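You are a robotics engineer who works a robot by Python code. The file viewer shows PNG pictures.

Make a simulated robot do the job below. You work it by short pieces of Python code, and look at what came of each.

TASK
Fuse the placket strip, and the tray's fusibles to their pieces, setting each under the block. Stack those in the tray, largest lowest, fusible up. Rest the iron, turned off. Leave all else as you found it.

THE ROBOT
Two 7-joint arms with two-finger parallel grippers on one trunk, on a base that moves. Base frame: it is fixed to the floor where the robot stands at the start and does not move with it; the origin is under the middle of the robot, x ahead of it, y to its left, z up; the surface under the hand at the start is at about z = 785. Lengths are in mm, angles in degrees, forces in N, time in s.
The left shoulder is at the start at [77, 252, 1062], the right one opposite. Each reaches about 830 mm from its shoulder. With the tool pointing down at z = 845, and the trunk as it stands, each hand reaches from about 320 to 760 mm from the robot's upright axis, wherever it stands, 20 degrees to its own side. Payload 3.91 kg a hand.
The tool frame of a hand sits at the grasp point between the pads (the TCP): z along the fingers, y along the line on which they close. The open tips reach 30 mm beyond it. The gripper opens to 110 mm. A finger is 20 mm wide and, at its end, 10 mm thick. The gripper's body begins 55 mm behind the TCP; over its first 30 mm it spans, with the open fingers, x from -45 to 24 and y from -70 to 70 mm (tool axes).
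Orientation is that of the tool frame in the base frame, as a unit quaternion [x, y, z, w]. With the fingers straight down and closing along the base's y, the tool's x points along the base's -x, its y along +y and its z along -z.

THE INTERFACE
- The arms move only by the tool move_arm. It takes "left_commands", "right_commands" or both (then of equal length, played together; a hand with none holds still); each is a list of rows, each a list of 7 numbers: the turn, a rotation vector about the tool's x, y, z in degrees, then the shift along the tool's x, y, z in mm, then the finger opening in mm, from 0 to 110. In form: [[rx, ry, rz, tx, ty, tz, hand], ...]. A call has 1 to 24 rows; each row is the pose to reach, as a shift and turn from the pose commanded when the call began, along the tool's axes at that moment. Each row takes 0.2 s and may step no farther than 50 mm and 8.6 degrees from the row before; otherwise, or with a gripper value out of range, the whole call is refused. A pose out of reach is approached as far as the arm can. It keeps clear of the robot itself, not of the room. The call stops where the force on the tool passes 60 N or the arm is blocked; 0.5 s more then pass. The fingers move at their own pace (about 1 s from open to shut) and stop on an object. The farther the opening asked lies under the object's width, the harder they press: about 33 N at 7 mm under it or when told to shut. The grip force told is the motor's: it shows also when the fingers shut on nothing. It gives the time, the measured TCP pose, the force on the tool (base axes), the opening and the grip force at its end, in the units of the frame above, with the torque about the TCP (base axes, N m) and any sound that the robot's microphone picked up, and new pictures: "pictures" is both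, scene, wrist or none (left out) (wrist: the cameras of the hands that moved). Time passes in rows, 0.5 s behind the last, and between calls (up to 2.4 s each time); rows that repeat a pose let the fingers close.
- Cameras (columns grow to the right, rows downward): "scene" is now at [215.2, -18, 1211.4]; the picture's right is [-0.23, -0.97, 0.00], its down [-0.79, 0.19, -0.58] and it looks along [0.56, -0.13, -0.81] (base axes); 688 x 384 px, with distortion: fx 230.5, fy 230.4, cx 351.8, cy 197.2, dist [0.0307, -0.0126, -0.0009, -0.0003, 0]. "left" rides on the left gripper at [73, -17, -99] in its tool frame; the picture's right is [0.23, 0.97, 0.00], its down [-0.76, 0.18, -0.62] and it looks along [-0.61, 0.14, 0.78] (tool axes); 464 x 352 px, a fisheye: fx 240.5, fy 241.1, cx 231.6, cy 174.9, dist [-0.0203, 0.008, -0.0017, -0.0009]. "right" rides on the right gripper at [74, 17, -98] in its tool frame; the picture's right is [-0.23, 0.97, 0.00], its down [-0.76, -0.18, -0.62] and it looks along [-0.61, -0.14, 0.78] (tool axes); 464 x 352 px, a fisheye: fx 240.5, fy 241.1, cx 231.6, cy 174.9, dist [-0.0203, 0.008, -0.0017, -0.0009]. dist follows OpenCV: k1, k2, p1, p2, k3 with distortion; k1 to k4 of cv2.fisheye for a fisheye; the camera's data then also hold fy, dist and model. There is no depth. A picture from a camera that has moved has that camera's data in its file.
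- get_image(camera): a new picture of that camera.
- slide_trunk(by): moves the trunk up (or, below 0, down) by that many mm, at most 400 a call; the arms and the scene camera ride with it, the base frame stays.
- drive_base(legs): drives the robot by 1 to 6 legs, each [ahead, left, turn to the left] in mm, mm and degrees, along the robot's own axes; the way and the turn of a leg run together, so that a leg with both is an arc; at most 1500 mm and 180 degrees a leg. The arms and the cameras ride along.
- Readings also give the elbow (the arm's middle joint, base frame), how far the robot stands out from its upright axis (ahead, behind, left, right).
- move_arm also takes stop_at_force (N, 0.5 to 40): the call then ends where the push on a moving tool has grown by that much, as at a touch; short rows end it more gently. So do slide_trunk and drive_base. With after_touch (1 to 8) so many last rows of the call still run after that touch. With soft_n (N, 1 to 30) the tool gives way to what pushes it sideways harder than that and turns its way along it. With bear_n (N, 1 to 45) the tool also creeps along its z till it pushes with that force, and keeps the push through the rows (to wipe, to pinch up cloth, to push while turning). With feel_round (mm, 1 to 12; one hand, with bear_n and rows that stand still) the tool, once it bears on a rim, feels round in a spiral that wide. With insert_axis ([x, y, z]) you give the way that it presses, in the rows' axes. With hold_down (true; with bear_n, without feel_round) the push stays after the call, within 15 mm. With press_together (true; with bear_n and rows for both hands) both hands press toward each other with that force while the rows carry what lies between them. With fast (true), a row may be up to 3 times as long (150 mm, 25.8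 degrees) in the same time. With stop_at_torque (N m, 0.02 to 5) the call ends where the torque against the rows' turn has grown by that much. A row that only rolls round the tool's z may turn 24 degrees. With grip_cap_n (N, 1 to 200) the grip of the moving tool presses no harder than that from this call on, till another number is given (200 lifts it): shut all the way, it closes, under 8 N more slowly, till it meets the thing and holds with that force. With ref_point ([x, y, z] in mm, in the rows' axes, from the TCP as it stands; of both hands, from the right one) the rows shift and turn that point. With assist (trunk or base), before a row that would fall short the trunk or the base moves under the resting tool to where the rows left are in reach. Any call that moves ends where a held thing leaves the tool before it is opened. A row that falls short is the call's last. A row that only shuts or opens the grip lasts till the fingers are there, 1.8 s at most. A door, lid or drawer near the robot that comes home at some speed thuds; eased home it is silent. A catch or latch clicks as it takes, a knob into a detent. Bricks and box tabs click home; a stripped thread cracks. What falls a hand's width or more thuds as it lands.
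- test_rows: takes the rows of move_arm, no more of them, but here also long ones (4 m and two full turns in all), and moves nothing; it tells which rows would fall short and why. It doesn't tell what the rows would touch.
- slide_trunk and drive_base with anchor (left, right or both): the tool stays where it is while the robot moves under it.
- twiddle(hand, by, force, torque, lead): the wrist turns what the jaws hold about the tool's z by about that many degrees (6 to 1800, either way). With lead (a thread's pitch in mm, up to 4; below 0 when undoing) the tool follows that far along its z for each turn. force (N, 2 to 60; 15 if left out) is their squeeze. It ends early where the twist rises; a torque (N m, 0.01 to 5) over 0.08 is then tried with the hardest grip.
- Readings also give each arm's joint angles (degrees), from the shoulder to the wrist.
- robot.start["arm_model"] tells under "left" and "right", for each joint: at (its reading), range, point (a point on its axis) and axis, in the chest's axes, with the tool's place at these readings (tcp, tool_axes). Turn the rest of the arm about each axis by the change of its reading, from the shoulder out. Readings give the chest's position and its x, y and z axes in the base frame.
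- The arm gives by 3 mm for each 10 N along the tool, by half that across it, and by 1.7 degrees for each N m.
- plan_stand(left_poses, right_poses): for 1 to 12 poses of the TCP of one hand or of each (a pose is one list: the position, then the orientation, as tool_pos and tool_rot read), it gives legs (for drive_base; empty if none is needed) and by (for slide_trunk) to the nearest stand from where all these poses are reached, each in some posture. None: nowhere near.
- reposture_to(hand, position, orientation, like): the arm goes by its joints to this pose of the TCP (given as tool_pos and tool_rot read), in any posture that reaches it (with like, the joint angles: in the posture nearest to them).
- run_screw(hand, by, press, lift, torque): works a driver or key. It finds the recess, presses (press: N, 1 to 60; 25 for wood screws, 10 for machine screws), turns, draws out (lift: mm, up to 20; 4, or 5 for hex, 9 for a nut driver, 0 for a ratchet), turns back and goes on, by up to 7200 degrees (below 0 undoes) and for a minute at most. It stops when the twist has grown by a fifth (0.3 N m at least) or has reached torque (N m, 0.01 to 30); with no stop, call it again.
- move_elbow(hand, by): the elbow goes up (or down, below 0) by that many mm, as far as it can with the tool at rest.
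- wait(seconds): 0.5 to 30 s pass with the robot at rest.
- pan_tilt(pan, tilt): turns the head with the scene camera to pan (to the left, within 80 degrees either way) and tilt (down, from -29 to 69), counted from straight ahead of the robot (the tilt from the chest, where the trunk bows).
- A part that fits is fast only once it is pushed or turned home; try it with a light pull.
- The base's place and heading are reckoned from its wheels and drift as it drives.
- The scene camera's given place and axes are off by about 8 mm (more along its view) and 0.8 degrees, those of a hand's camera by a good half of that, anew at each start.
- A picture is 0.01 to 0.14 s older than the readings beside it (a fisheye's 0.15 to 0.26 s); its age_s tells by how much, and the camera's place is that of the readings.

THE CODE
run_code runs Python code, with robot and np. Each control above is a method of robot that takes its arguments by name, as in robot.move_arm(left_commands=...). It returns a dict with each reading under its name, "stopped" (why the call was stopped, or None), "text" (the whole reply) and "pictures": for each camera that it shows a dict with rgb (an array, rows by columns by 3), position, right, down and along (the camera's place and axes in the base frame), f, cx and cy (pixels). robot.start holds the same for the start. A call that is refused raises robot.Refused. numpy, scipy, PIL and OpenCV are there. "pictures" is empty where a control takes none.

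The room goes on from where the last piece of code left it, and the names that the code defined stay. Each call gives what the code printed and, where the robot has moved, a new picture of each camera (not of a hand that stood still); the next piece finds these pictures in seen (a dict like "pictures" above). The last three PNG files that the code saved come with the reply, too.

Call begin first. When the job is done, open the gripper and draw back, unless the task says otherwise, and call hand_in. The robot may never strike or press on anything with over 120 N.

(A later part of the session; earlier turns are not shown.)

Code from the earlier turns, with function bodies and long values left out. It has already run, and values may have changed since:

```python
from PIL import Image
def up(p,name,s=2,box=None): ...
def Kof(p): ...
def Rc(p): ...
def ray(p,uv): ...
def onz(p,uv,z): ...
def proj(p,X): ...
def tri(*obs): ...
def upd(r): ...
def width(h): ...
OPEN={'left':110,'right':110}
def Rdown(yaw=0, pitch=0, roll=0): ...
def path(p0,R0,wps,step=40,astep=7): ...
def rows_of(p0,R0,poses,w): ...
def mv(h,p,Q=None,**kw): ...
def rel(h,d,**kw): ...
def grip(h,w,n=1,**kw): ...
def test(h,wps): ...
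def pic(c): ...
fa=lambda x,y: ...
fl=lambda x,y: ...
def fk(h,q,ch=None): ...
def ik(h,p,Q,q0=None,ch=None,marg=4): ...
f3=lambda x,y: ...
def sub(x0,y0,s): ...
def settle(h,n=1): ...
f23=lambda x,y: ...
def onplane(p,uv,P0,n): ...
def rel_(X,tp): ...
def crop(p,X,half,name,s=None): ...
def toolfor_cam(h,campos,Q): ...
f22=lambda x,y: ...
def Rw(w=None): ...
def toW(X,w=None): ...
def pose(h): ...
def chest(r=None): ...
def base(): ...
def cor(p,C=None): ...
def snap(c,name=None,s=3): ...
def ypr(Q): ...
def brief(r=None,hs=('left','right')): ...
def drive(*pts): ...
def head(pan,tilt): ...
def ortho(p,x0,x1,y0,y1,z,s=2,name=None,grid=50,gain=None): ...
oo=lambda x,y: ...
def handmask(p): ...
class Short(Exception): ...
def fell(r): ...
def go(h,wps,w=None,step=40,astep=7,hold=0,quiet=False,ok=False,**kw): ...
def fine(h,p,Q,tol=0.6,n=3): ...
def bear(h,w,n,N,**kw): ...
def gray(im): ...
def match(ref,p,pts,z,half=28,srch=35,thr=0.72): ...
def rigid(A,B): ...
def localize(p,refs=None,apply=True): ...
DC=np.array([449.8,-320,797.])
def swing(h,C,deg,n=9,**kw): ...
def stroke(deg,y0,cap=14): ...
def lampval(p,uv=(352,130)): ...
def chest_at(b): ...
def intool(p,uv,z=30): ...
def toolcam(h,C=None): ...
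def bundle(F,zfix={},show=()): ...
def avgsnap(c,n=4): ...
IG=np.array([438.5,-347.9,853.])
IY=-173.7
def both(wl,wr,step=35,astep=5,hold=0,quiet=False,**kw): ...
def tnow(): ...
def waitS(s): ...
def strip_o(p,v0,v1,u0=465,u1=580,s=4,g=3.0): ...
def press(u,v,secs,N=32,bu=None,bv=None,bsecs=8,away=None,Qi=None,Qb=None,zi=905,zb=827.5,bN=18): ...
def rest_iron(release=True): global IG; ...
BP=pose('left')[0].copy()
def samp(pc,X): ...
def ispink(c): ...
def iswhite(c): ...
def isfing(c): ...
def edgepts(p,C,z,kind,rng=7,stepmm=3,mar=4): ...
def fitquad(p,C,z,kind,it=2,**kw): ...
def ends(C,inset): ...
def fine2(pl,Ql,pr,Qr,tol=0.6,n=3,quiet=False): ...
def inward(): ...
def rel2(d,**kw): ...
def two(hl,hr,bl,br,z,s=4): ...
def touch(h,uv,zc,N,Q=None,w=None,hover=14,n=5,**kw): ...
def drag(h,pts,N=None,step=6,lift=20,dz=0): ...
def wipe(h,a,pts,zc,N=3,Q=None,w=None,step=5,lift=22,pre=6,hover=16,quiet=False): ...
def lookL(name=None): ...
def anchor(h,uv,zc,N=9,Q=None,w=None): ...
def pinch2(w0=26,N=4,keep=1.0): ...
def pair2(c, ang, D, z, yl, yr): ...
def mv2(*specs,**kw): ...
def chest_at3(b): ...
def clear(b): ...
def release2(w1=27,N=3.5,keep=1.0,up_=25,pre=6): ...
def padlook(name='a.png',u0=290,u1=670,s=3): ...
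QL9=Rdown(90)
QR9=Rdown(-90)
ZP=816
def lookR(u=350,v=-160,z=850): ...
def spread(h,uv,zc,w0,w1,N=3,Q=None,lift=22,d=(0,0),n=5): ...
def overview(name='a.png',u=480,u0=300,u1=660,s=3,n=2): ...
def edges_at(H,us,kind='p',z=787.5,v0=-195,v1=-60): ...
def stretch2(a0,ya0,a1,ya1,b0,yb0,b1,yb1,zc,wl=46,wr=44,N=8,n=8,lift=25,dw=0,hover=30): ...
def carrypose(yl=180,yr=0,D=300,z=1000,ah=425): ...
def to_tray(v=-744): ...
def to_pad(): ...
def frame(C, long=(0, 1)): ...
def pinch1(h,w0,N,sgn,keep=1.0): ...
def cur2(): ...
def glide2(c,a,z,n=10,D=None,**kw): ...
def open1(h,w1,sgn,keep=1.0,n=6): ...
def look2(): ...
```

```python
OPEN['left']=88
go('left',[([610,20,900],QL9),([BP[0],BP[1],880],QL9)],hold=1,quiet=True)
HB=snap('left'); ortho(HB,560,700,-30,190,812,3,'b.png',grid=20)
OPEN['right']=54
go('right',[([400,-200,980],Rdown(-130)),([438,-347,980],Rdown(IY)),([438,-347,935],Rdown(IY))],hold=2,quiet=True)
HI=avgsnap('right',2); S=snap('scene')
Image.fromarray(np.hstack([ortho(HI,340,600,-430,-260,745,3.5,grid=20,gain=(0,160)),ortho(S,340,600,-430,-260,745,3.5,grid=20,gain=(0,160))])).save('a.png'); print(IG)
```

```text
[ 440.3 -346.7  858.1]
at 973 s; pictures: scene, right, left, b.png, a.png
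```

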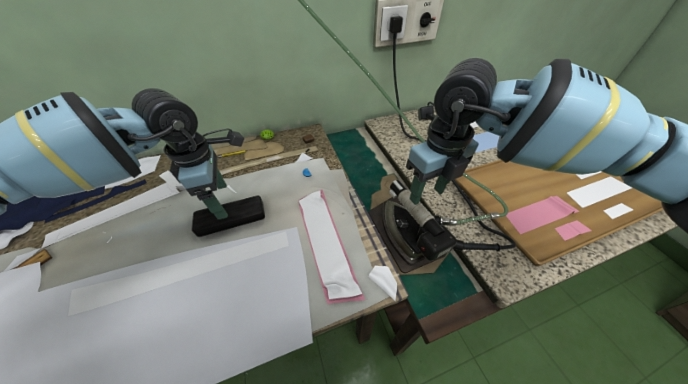

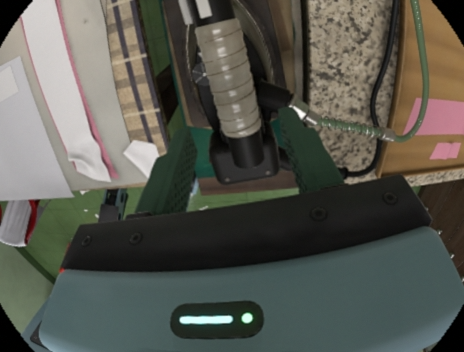

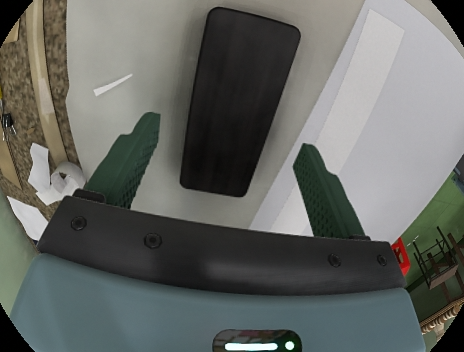

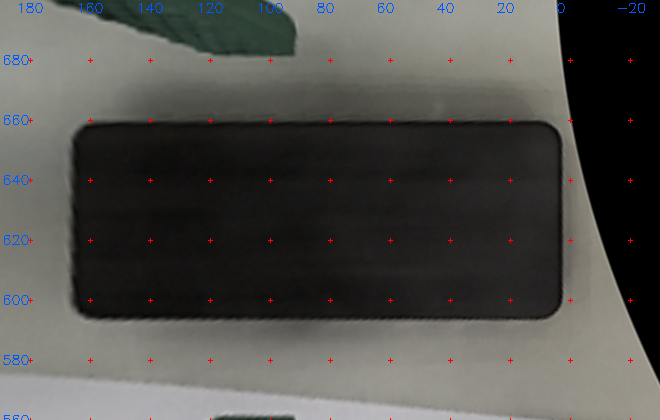

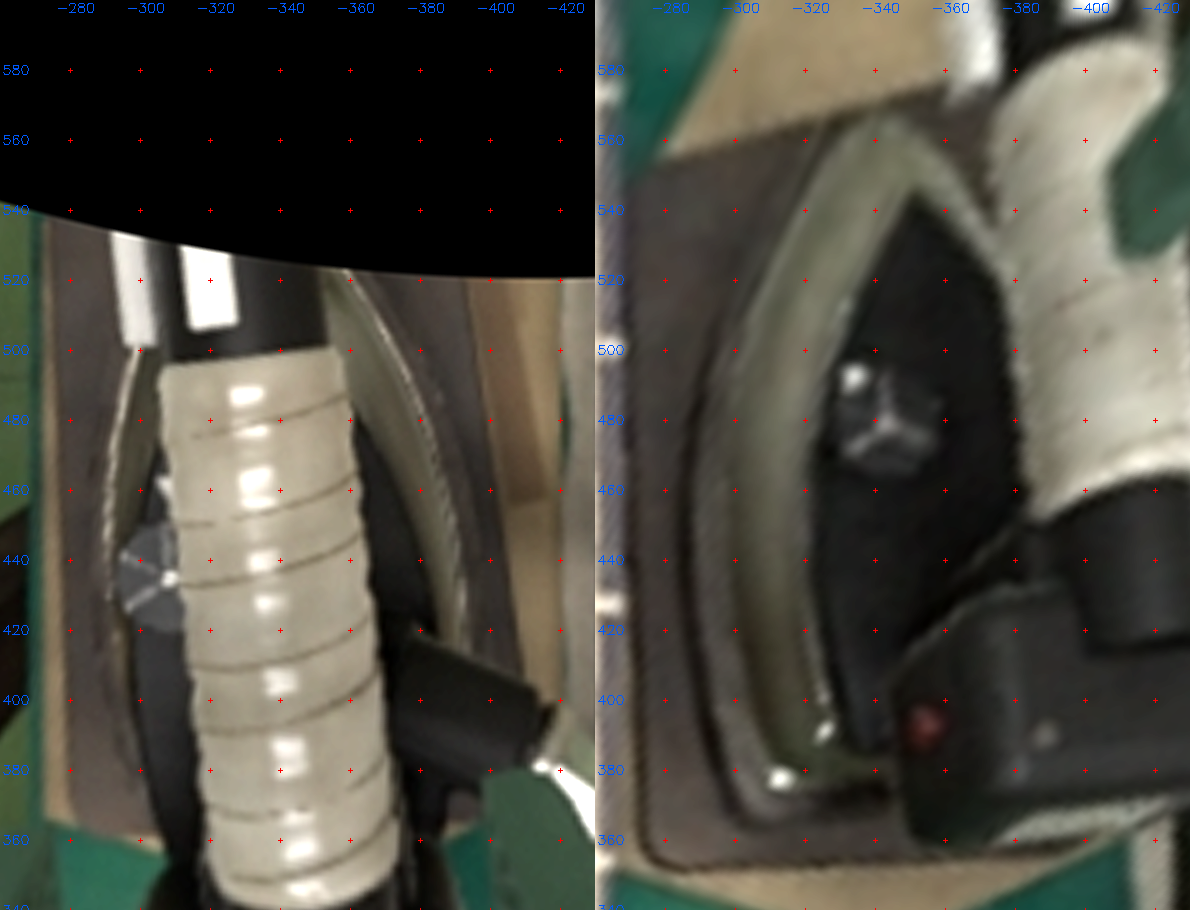

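```python
def take_block(c=(626.5,84)):
    OPEN['left']=88
    go('left',[([c[0],c[1],870],QL9),([c[0],c[1],835],QL9)],quiet=True,hold=1)
    mv('left',[c[0],c[1],822.5],QL9,hold=1,quiet=True,stop_at_force=8)
    grip('left',0,3); assert 62<width('left')<69
    go('left',[([c[0],c[1],890],QL9),([480,110,900],Rdown(135)),([400,110,880],Rdown(180))],quiet=True)
    brief(None,('left',))
def take_iron():
    OPEN['right']=54
    mv('right',[440,-347,895],Rdown(IY),hold=1,quiet=True)
    r=mv('right',[440,-347,853],Rdown(IY),hold=1,stop_at_force=8); assert not r['stopped']
    grip('right',0,3)
    mv('right',[440,-347,975],Rdown(IY),step=20,hold=2)
take_block(); take_iron()
p=snap('scene','a.png',2)
```

```text
t 975.5 stop: - | base [ -9.9 -10.2 -20.2] trunk 127.0
  left [628.8  84.1 823.2] ypr [89.8  0.1 -0.1] F [0.  0.2 0.1] T [-0.04, -0.11, -0.01] w 65.6 g 33.3 J [103, 47, -87, 85, -99, 82, -31]
t 979.0 stop: - | base [ -9.9 -10.2 -20.2] trunk 127.0
  left [399.5 110.7 878.3] ypr [-179.9   -0.4    0.2] F [ 0.8 -0.8 -2.8] T [-0.03, -0.01, 0.0] w 65.6 g 32.9 J [103, 65, -86, 140, -101, 89, 95]
t 982.1 stop: - | base [ -9.9 -10.2 -20.2] trunk 127.0
  right [ 440.1 -345.7  855.3] ypr [-173.6   -0.     0.2] F [-0.7 -0.2  0.7] T [-0.0, -0.03, -0.05] w 54.1 g 0.1 J [105, 33, -84, 93, -101, 89, 32]
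t 983.4 stop: - | base [ -9.9 -10.2 -20.2] trunk 127.0
  right [ 440.2 -345.3  855.2] ypr [-173.5   -0.     0.1] F [-0.3  0.8 -0.3] T [0.04, 0.02, 0.05] w 31.4 g 33.0 J [105, 33, -84, 93, -101, 89, 32]
t 985.7 stop: - | base [ -9.9 -10.2 -20.2] trunk 127.0
  right [ 440.9 -348.7  972.2] ypr [-173.8    0.    -0.1] F [  0.6   0.8 -20.7] T [0.06, -0.05, 0.25] w 31.4 g 33.1 J [114, 34, -78, 94, -92, 100, 34]
at 986 s; pictures: scene, right, left, a.png
```

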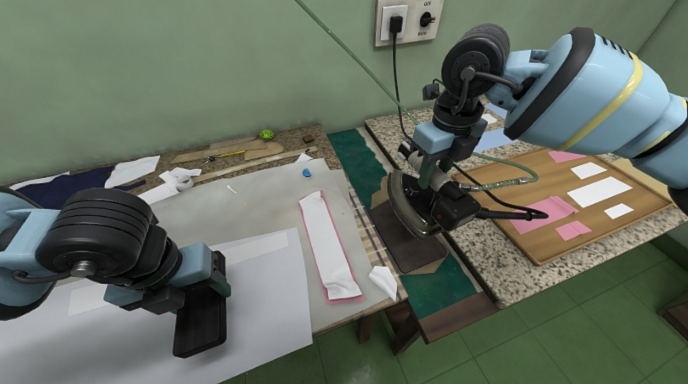

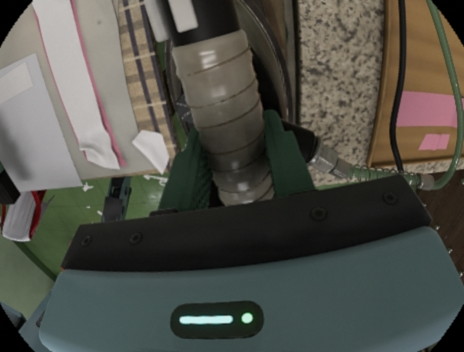

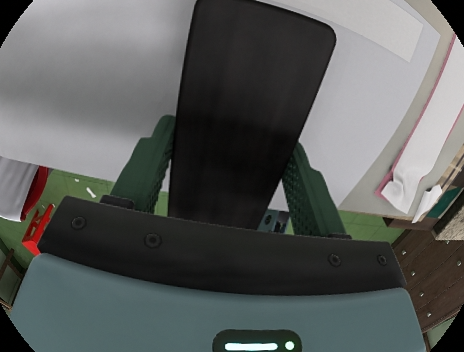

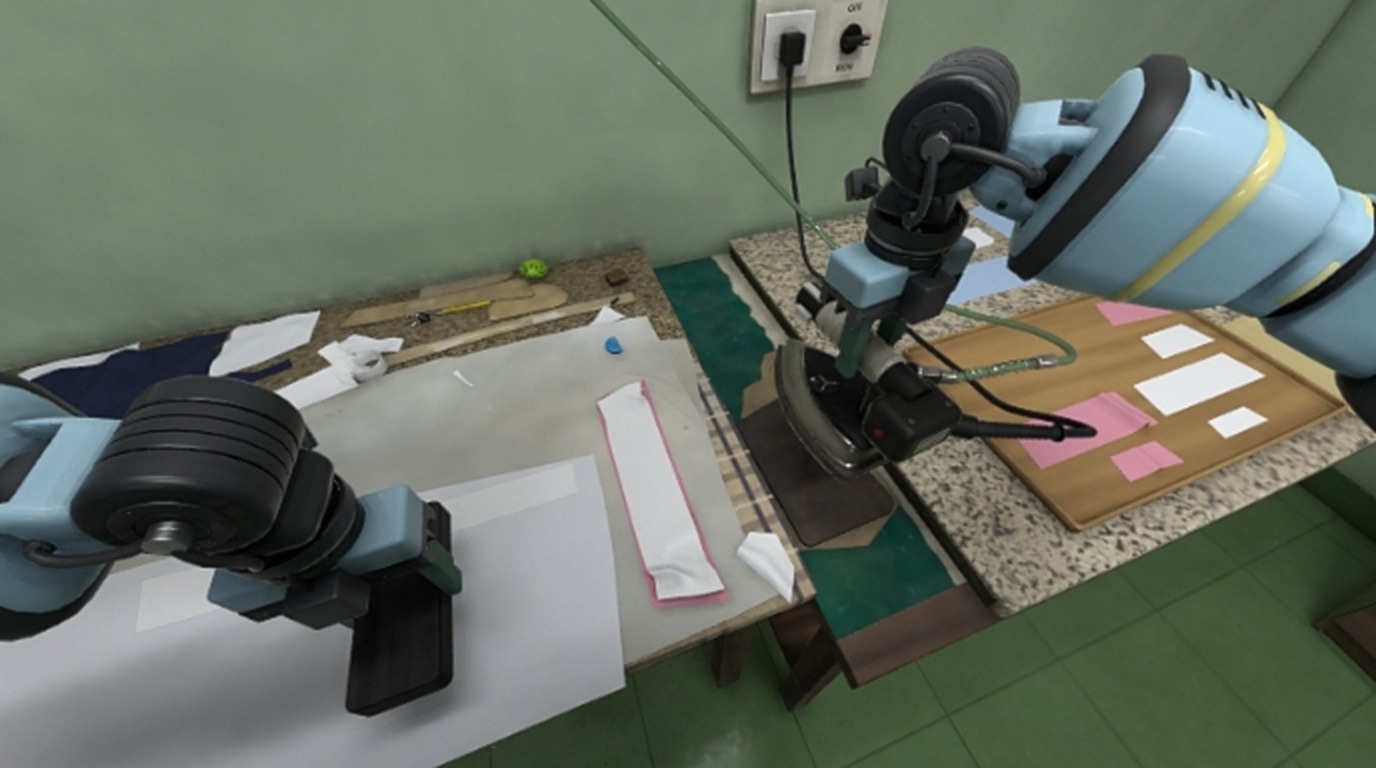

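```python
QIF=Rdown(-180); QBF=Rdown(180)
go('right',[([400,-250,975],QIF),([378,-131,955],QIF)],step=25,astep=3,hold=2)
S=snap('scene','a.png',2); up(snap('left'),'b.png',2)
test('right',[([578,-131,945],QIF),([578,-131,903],QIF)]);
```

```text
t 988.2 stop: - | base [ -9.9 -10.2 -20.2] trunk 127.0
  right [ 376.3 -130.6  956. ] ypr [-179.8   -0.     0.1] F [  1.6   1.1 -21.2] T [-0.01, -0.08, 0.48] w 31.4 g 33.0 J [113, 11, -81, 107, -93, 99, 74]
every row is in reach
at 989 s; pictures: scene, right, a.png, b.png
```

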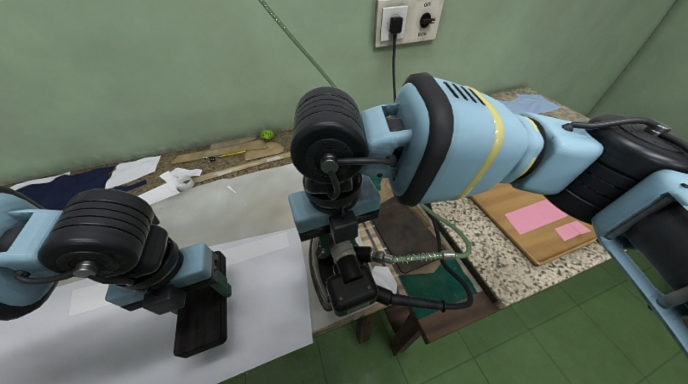

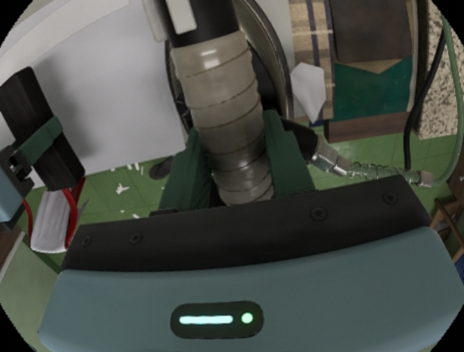

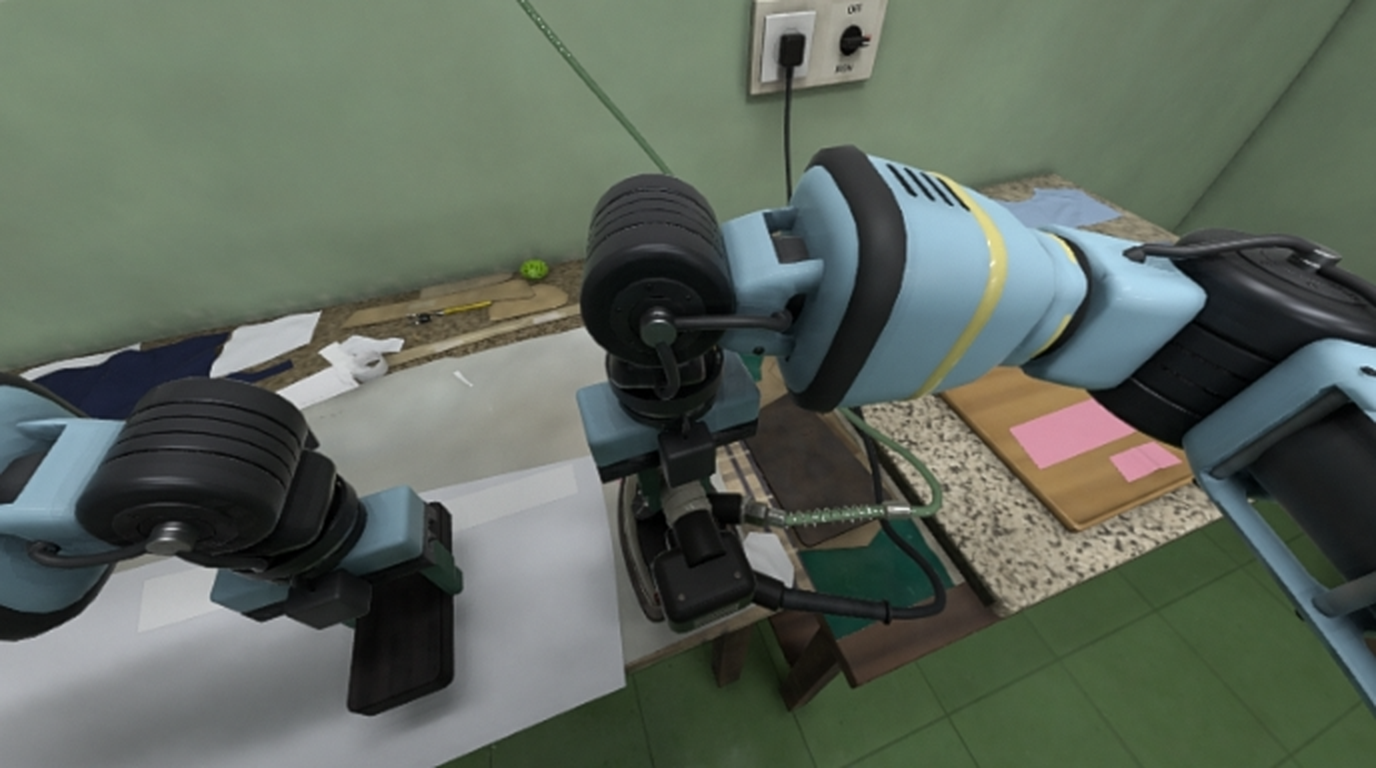

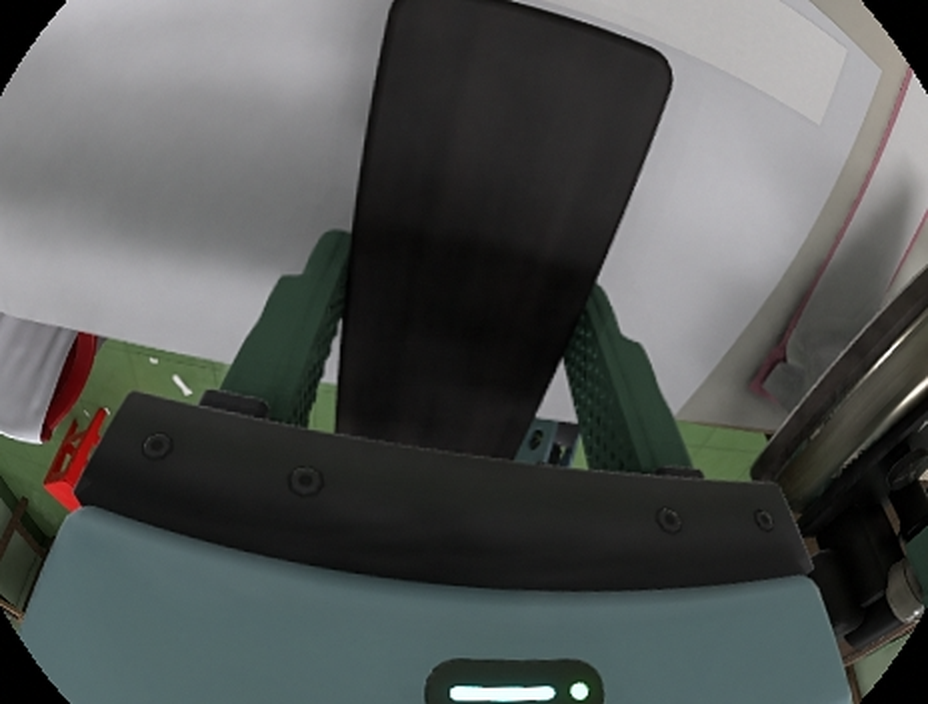

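```python
def station(u,bu,v=-124,secs=15,bsecs=9,N=32,side=110,bv=None):
    both([([bu,v+side+124,875],QBF)],[([u,v-7,950],QIF)],step=25,astep=3,quiet=True)
    mv('right',[u,v-7,925],QIF,step=12,hold=1,quiet=True)
    press(u,v-7,secs,N,bu,v if bv is None else bv,bsecs,away=[min(u+40,520),-320,965],Qi=QIF,Qb=QBF,zi=909,zb=828,bN=18)
    rel('left',[0,0,45],step=15,quiet=True)
    mv('left',[bu,v+side+124,875],QBF,quiet=True)
station(378,394)
S=snap('scene'); ortho(S,290,670,-210,-40,787.5,3,'a.png',grid=20)
```

```text
t 995.8 stop: - | base [ -9.9 -10.2 -20.2] trunk 127.0
  right [ 381.9 -129.8  905.8] ypr [179.4  -0.1   0.2] F [ 3.8 -1.8  7. ] T [-0.33, 0.08, 0.52] w 31.5 g 33.2 J [108, 11, -86, 105, -98, 95, 73]
t 1013.0 stop: - | base [ -9.9 -10.2 -20.2] trunk 127.0
  left [ 395.6 -123.2  822.4] ypr [180.  -0.   0.] F [ 1.5  2.5 13.4] T [0.13, 0.15, 0.02] w 65.6 g 32.7 J [100, 20, -90, 107, -108, 90, 108]
iron 15.0 s, change-over 2.5 s, block 9.0 s
at 1022 s; pictures: scene, right, left, a.png
```

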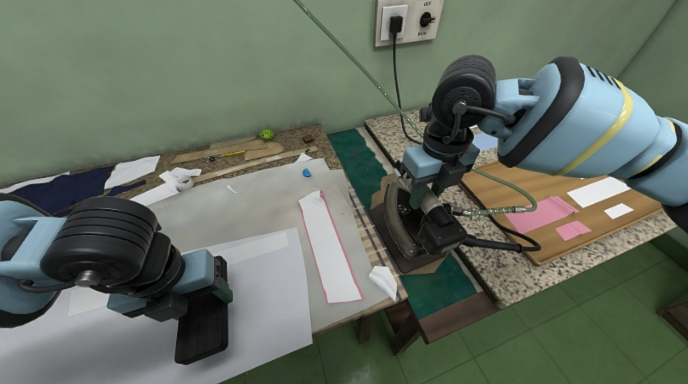

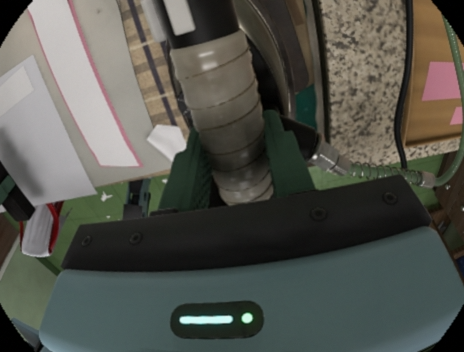

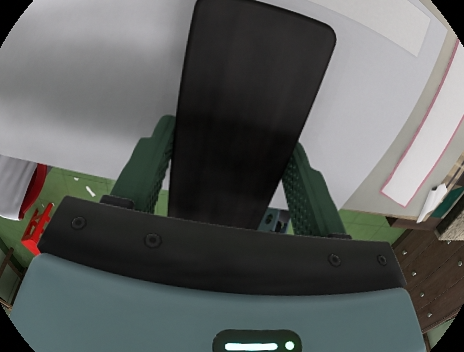

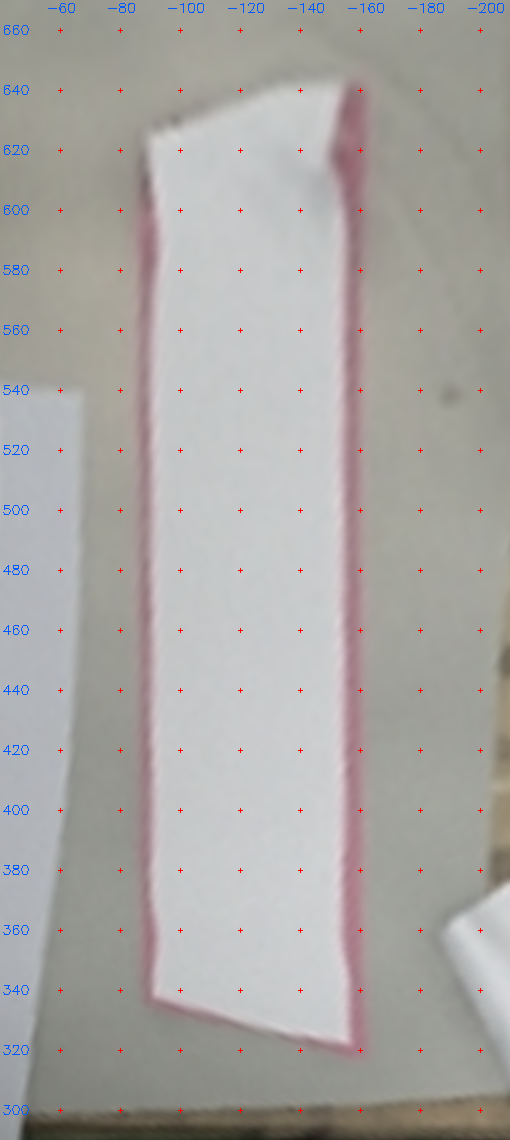

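```python
station(482,488)
station(577,572)
S=snap('scene'); ortho(S,290,760,-210,-40,787.5,2.5,'a.png',grid=20)
```

```text
t 1029.5 stop: - | base [ -9.9 -10.2 -20.2] trunk 127.0
  right [ 481.3 -127.7  906.5] ypr [-179.9   -0.5    0.2] F [ 1.4 -0.6  7.6] T [-0.24, 0.17, 0.25] w 31.4 g 32.8 J [110, 2, -84, 79, -100, 94, 56]
t 1047.2 stop: - | base [ -9.9 -10.2 -20.2] trunk 127.0
  left [ 490.5 -121.3  823.7] ypr [180.    0.3  -0.2] F [ 1.   5.1 13.3] T [0.01, 0.1, -0.06] w 65.6 g 32.5 J [102, 21, -87, 92, -105, 88, 90]
iron 15.0 s, change-over 3.2 s, block 9.0 s
t 1064.2 stop: - | base [ -9.9 -10.2 -20.2] trunk 127.0
  right [ 576.4 -129.7  906.2] ypr [179.8  -0.1  -0.2] F [ 1.3 -0.7  7.3] T [-0.09, 0.1, 0.13] w 31.4 g 33.2 J [113, -15, -84, 39, -99, 91, 33]
t 1081.5 stop: - | base [ -9.9 -10.2 -20.2] trunk 127.0
  left [ 572.9 -124.3  822.2] ypr [180.   -0.1  -0. ] F [ 1.5  1.8 12.9] T [0.17, 0.27, -0.02] w 65.6 g 32.8 J [103, 18, -85, 72, -104, 86, 75]
iron 15.0 s, change-over 2.6 s, block 9.0 s
at 1090 s; pictures: scene, right, left, a.png
```

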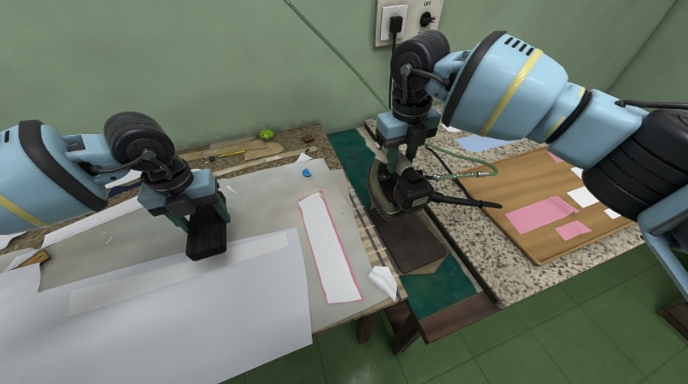

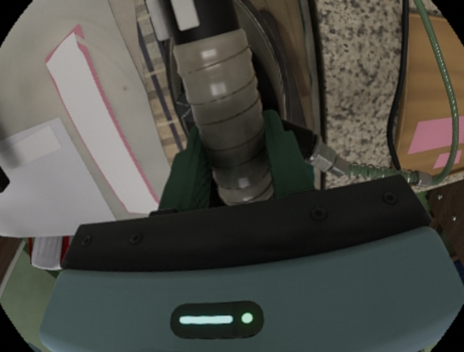

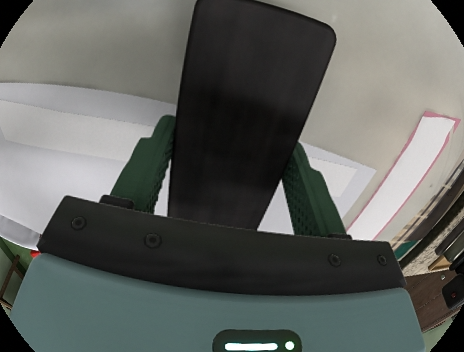

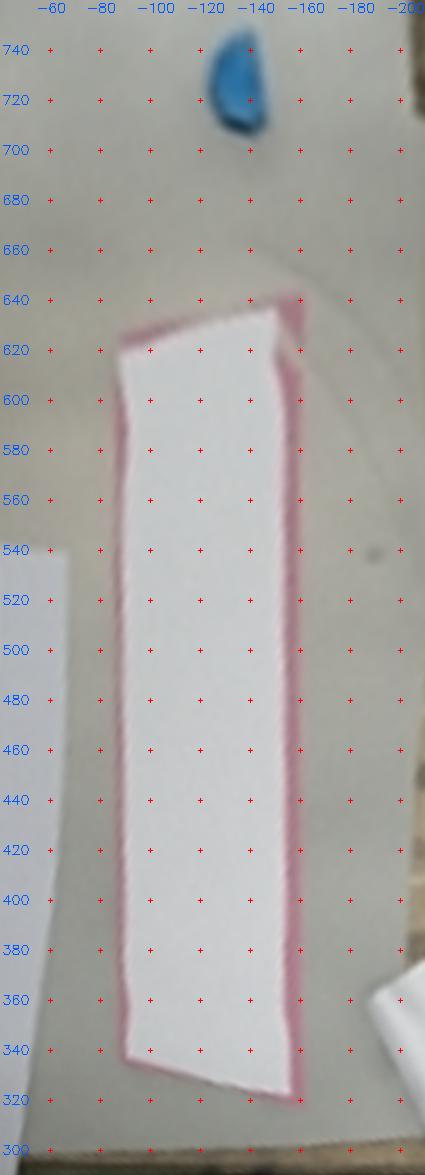

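```python
def park_block(c=(626.5,84)):
    go('left',[([540,100,890],Rdown(135)),([c[0],c[1],880],QL9),([c[0],c[1],836],QL9)],hold=1,quiet=True)
    mv('left',[c[0],c[1],815],QL9,stop_at_force=6,quiet=True)
    grip('left',88,2); rel('left',[0,0,80],quiet=True)
rest_iron(); park_block()
OPEN['right']=0
go('right',[([420,-250,980],Rdown(-140))],quiet=True)
H0=overview(None)
wipe('right',(480,-118),[(480,-130)],ZP+.7,2,QR9,step=2,lift=25)
H1=overview(None)
Image.fromarray(np.hstack([ortho(H,300,660,-200,-50,787.5,3,grid=20) for H in (H0,H1)])).save('a.png')
```

```text
t 1093.3 stop: - | base [ -9.9 -10.2 -20.2] trunk 127.0
  right [ 439.  -349.7  869.2] ypr [-173.9    0.1    0. ] F [  1.3   1.3 -20.9] T [-0.06, -0.04, 0.25] w 31.4 g 32.8 J [105, 34, -83, 94, -101, 91, 33]
t 1095.0 stop: stopped in row 1 (right hand): the force on the tool changed by as much as was asked; the commanded pose now l | base [ -9.9 -10.2 -20.2] trunk 126.0
  right [ 438.8 -345.3  859.4] ypr [-174.1    0.2    0. ] F [  0.6   2.4 -14.5] T [-0.2, -0.14, 0.22] w 31.4 g 32.8 J [104, 33, -83, 93, -102, 90, 33]
t 1096.3 stop: - | base [ -9.9 -10.2 -20.2] trunk 126.0
  right [ 438.7 -345.2  859.2] ypr [-174.1    0.1    0.1] F [  0.6   3.1 -11.8] T [-0.26, -0.16, 0.23] w 31.4 g 32.4 J [104, 33, -83, 93, -102, 90, 33]
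t 1098.7 stop: - | base [ -9.9 -10.2 -20.2] trunk 127.0
  right [ 439.7 -346.6  856.4] ypr [-174.1   -0.1   -0.2] F [ 0.1 -0.1 -1.6] T [-0.01, -0.0, 0.0] w 56.3 g 0.1 J [104, 33, -83, 93, -102, 90, 33]
t 1105.5 stop: stopped in row 1 (left hand): the force on the tool changed by as much as was asked; the commanded pose now li | base [ -9.9 -10.2 -20.2] trunk 127.0
  left [626.5  83.3 823.3] ypr [90.1  0.2  0. ] F [-0.4  0.7 -2.8] T [-0.02, -0.04, 0.01] w 65.6 g 32.9 J [101, 47, -84, 85, -101, 83, -31]
t 1106.2 stop: - | base [ -9.9 -10.2 -20.2] trunk 127.0
  left [628.   83.8 822. ] ypr [90.1  0.2  0. ] F [-0.1  0.2 -0.8] T [-0.01, 0.01, 0.01] w 87.5 g 0.1 J [101, 47, -84, 86, -101, 83, -31]
t 1115.5 stop: - | base [ -9.9 -10.2 -20.2] trunk 127.0
  right [ 479.8 -128.8  817.1] ypr [-89.8  -0.    0. ] F [-0.8  1.3  2.2] T [0.03, -0.0, 0.01] w 0.0 g 25.8 J [103, 1, -90, 75, -104, 86, -36]
at 1118 s; pictures: scene, right, left, a.png
```

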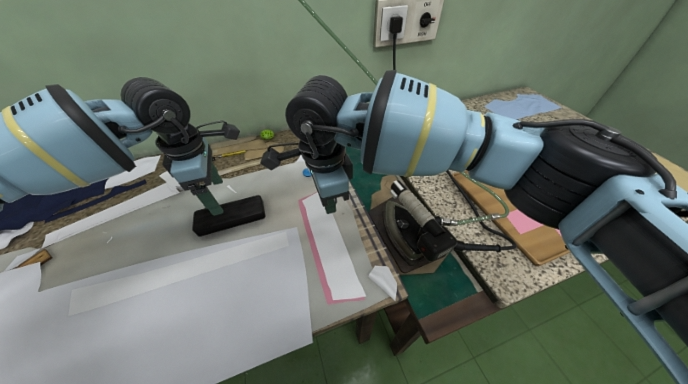

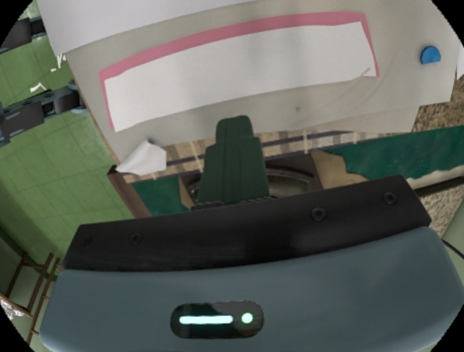

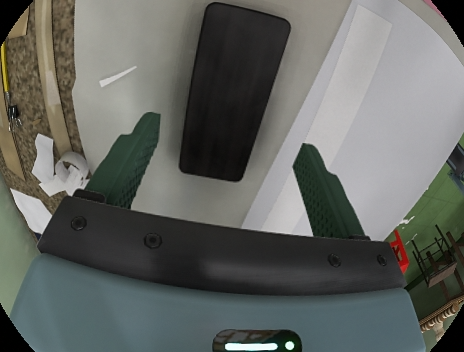

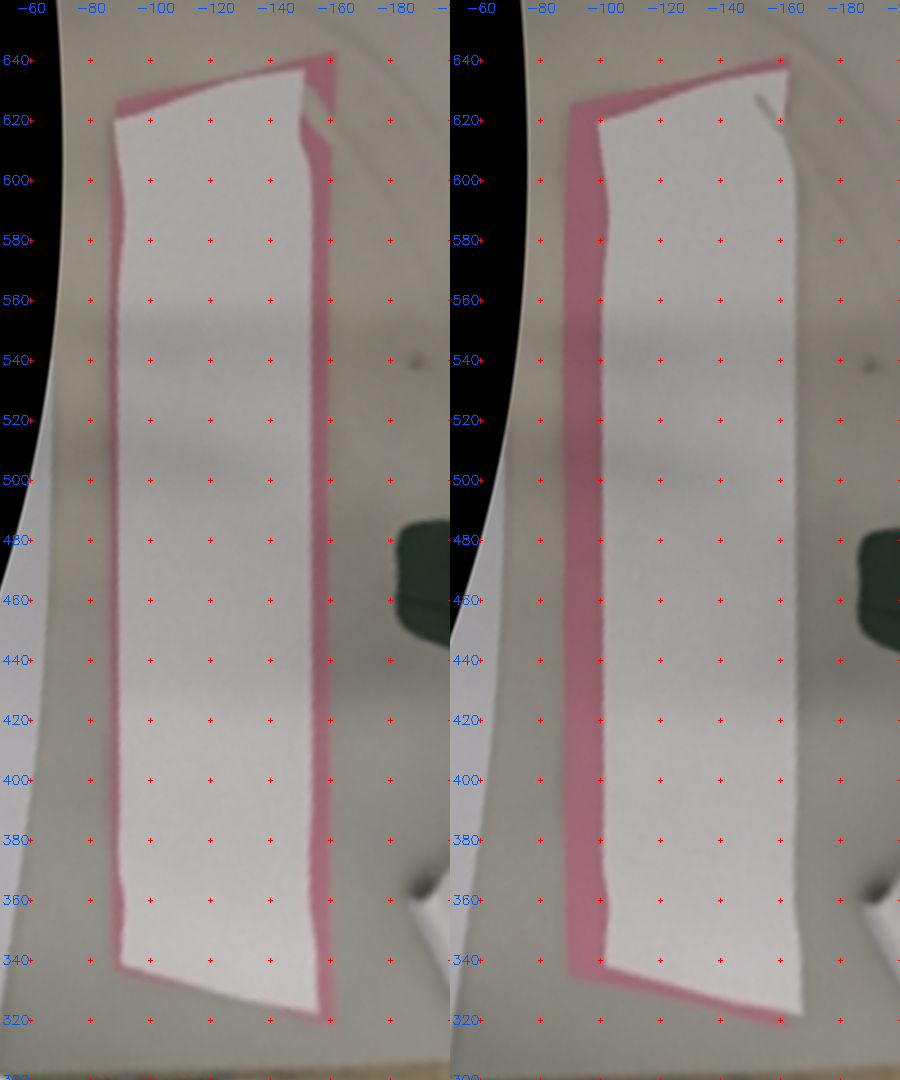

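```python
wipe('right',(480,-132),[(480,-122.5)],ZP+.7,2,QR9,step=2,lift=25)
H1=overview('a.png')
both([([430,170,1000],QL9)],[([400,-330,1020],QR9)],quiet=True)
drive((-110,-10,-20),(-110,-10,0),(-105,-450,0)); S=snap('scene'); localize(S); print(base()); up(S,'b.png',2)
print(pose('left')[0],pose('right')[0],DC)
```

```text
t 1122.1 stop: - | base [ -9.9 -10.2 -20.2] trunk 127.0
  right [ 479.2 -121.4  817.4] ypr [-90.3   0.2   0. ] F [-0.1  0.7  0.4] T [0.0, -0.02, -0.03] w 0.0 g 26.0 J [103, 0, -90, 74, -104, 86, -35]
t 1132.2 stop: - | base [-104.6 -444.7    0.2] trunk 125.0
  left [ 238.6 -123.3 1002.3] ypr [110.9   0.1   0.1] F [-0.8  0.3  0.1] T [0.03, -0.03, 0.02] w 87.5 g 0.0 J [114, 76, -71, 136, -80, 101, -9]
  right [ 387.5 -601.2 1021.6] ypr [-69.1  -0.    0. ] F [-0.4  0.   0.1] T [0.04, 0.02, 0.04] w 0.0 g 25.7 J [120, 36, -78, 103, -85, 102, -43]
localize: 76/92, rms 1.7, turn -0.64, shift [ 1.9 -2.1] at [ 577.2 -363.8]
[-103.6 -439.2   -0.4]
[ 243.2 -121.7 1002.3] [ 386.8 -601.1 1021.6] [ 449.8 -320.   797. ]
at 1132 s; pictures: scene, right, left, a.png, b.png
```

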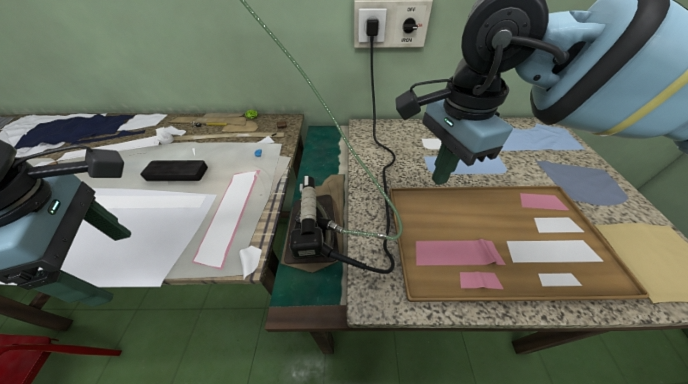

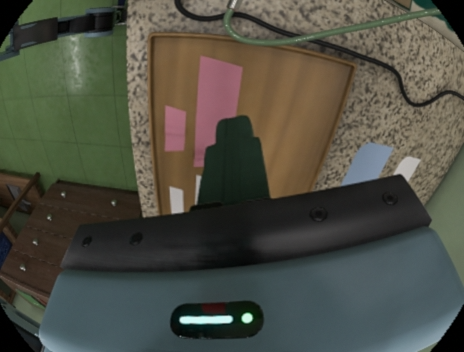

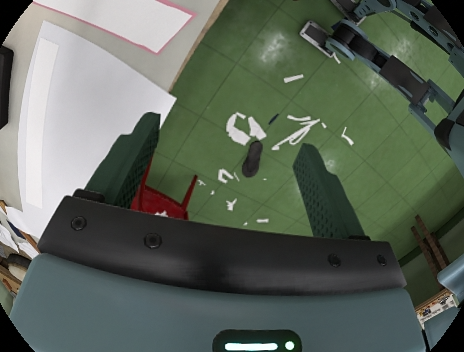

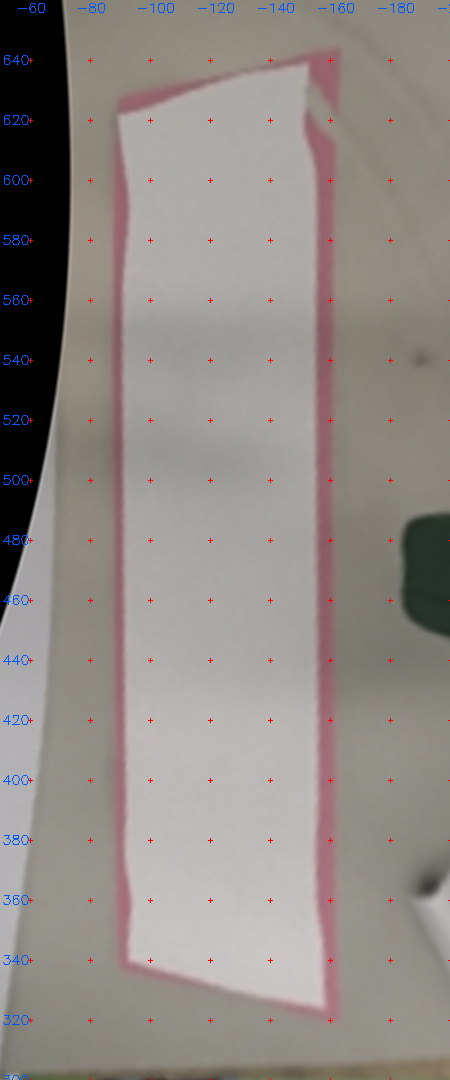

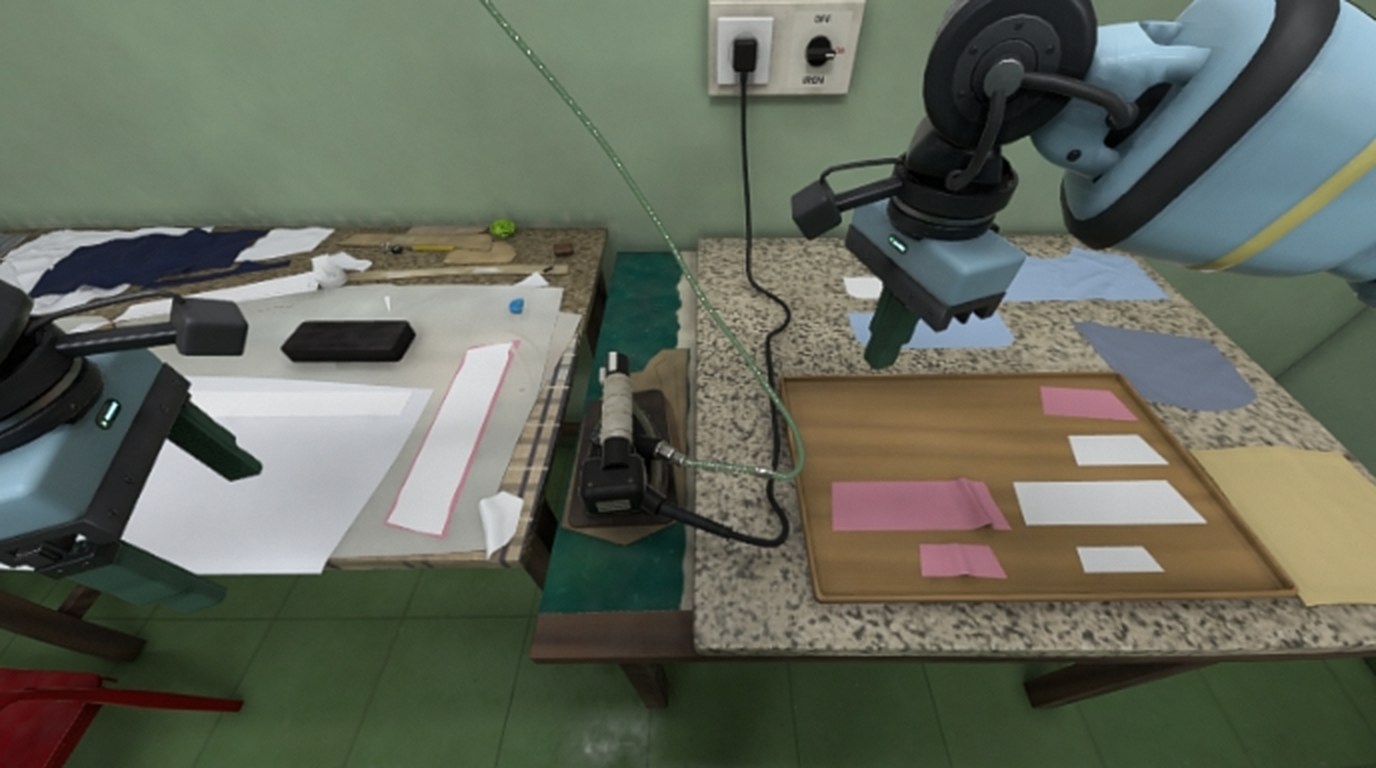

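```python
def dialpose(y,back): 
    Q=Rdown(y,-38); return DC-Q.apply([0,0,back]),Q
OPEN['left']=38
go('left',[([380,-170,960],Rdown(105,-15)),dialpose(113,120),dialpose(113,90)],hold=2,quiet=True); D1=avgsnap('left',3)
go('left',[dialpose(80,75)],hold=2,quiet=True,stop_at_force=6); D2=avgsnap('left',3)
Image.fromarray(np.hstack([ortho(D,420,490,-355,-285,798,9,grid=10,gain=(0,170)) for D in (D1,D2)])).save('a.png')
```

```text
at 1137 s; pictures: scene, left, a.png
```

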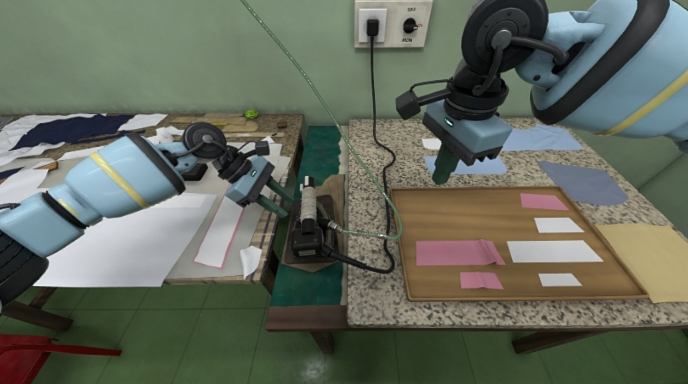

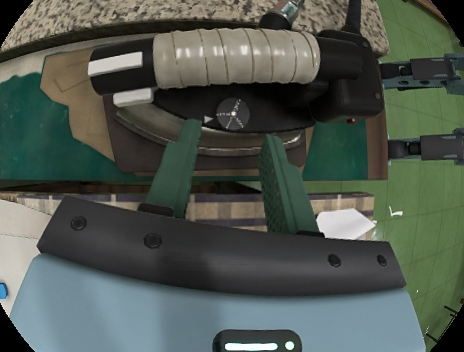

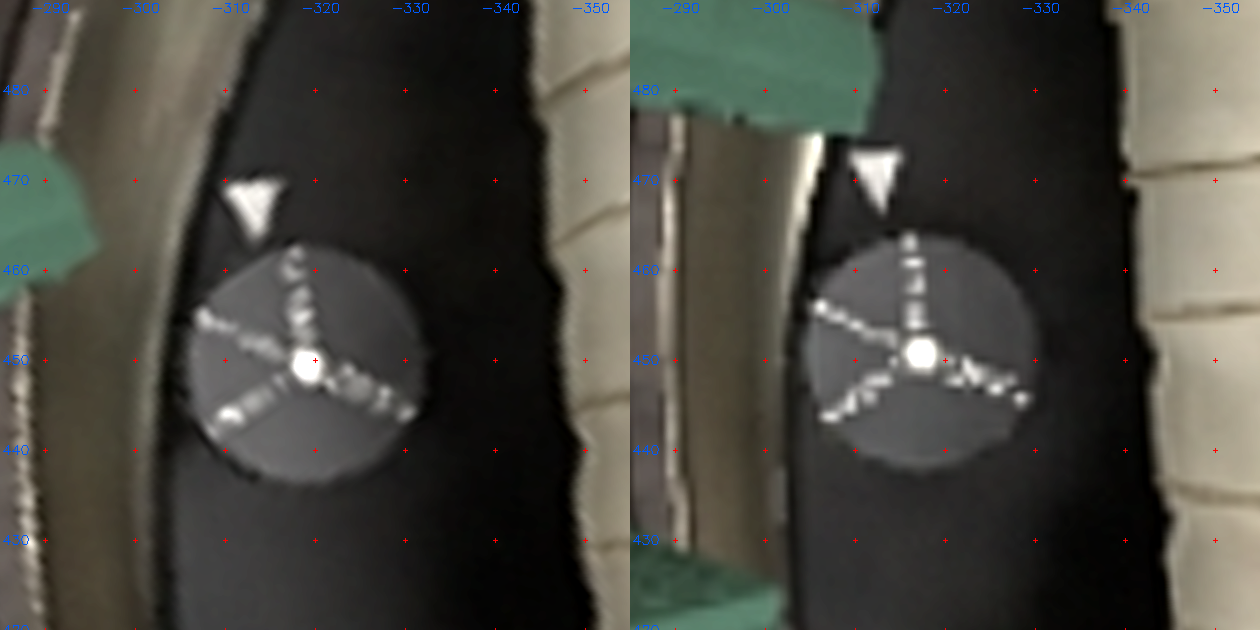

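```python
DC=np.array([450,-318.6,797.])
go('left',[dialpose(110,70),dialpose(110,45)],hold=1,quiet=True,stop_at_force=6)
fine('left',*dialpose(110,40),tol=0.8,n=2)
r=go('left',[dialpose(110,24)],hold=1,stop_at_force=5); assert not r['stopped']
stroke(-31,110); stroke(-30,110)
grip('left',38,2)
go('left',[dialpose(80,75)],hold=2,quiet=True,stop_at_force=6); D2=avgsnap('left',3); TD=tnow()
ortho(D2,420,490,-355,-285,798,9,'a.png',grid=10,gain=(0,170)); up(D2,'b.png',3,(70,10,400,180))
```

```text
t 1140.7 stop: - | base [-103.7 -439.    -0.4] trunk 125.0
  left [ 441.4 -296.5  829.1] ypr [110.3 -38.1   0.2] F [-0.1 -0.2 -0.6] T [-0.01, 0.01, 0.01] w 37.4 g 0.1 J [90, 47, -77, 99, -94, 50, -26]
t 1141.8 stop: - | base [-103.7 -439.    -0.4] trunk 125.0
  left [ 446.7 -304.4  816. ] ypr [109.8 -38.1  -0.3] F [ 0.2 -0.3 -0.5] T [-0.04, -0.02, 0.01] w 37.4 g 0.1 J [89, 45, -77, 96, -95, 49, -27]
t 1142.3 stop: - | base [-103.7 -439.    -0.4] trunk 125.0
  left [ 446.5 -304.4  816. ] ypr [109.8 -38.1  -0.3] F [ 0.1 -0.  -0.1] T [0.03, 0.01, 0.01] w 37.4 g 0.0 J [89, 45, -77, 96, -95, 49, -27]
t 1144.2 stop: - | base [-103.7 -439.    -0.4] trunk 125.0
  left [ 444.4 -304.2  815.8] ypr [110.1 -37.5   0. ] F [-1.3 -0.1  0.2] T [0.03, -0.06, -0.05] w 26.7 g 13.2 J [89, 45, -77, 97, -96, 50, -26]
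t 1145.6 stop: - | base [-103.7 -439.    -0.4] trunk 125.0
  left [ 452.2 -303.5  815.4] ypr [ 78.7 -38.    0.1] F [-2.8  0.3  0.3] T [0.03, 0.22, -0.03] w 26.7 g 13.3 J [91, 36, -74, 77, -75, 69, -70]
t 1146.4 stop: - | base [-103.7 -439.    -0.4] trunk 125.0
  left [ 453.1 -304.   815.7] ypr [ 78.8 -37.9  -0.5] F [-1.   0.3  0. ] T [-0.04, -0.01, 0.0] w 37.4 g 0.0 J [91, 36, -74, 78, -76, 69, -70]
t 1149.7 stop: - | base [-103.7 -439.    -0.4] trunk 125.0
  left [ 445.1 -304.   815.2] ypr [110.1 -37.6   0.1] F [-0.1 -0.1  0.1] T [-0.01, -0.02, 0.0] w 26.5 g 13.4 J [89, 45, -78, 97, -96, 49, -25]
t 1151.1 stop: - | base [-103.7 -438.9   -0.4] trunk 125.0
  left [ 451.1 -303.3  815.8] ypr [ 80.1 -37.7   0.1] F [-2.   1.4  0.1] T [0.01, -0.01, -0.06] w 26.5 g 13.1 J [91, 37, -74, 78, -76, 68, -68]
t 1152.0 stop: - | base [-103.7 -439.    -0.4] trunk 125.0
  left [ 452.5 -303.8  816.5] ypr [ 80.2 -37.8   0. ] F [-0.2  0.3  0.3] T [-0.02, -0.0, -0.03] w 37.8 g 0.1 J [91, 37, -74, 78, -76, 68, -69]
at 1155 s; pictures: scene, a.png, b.png
```

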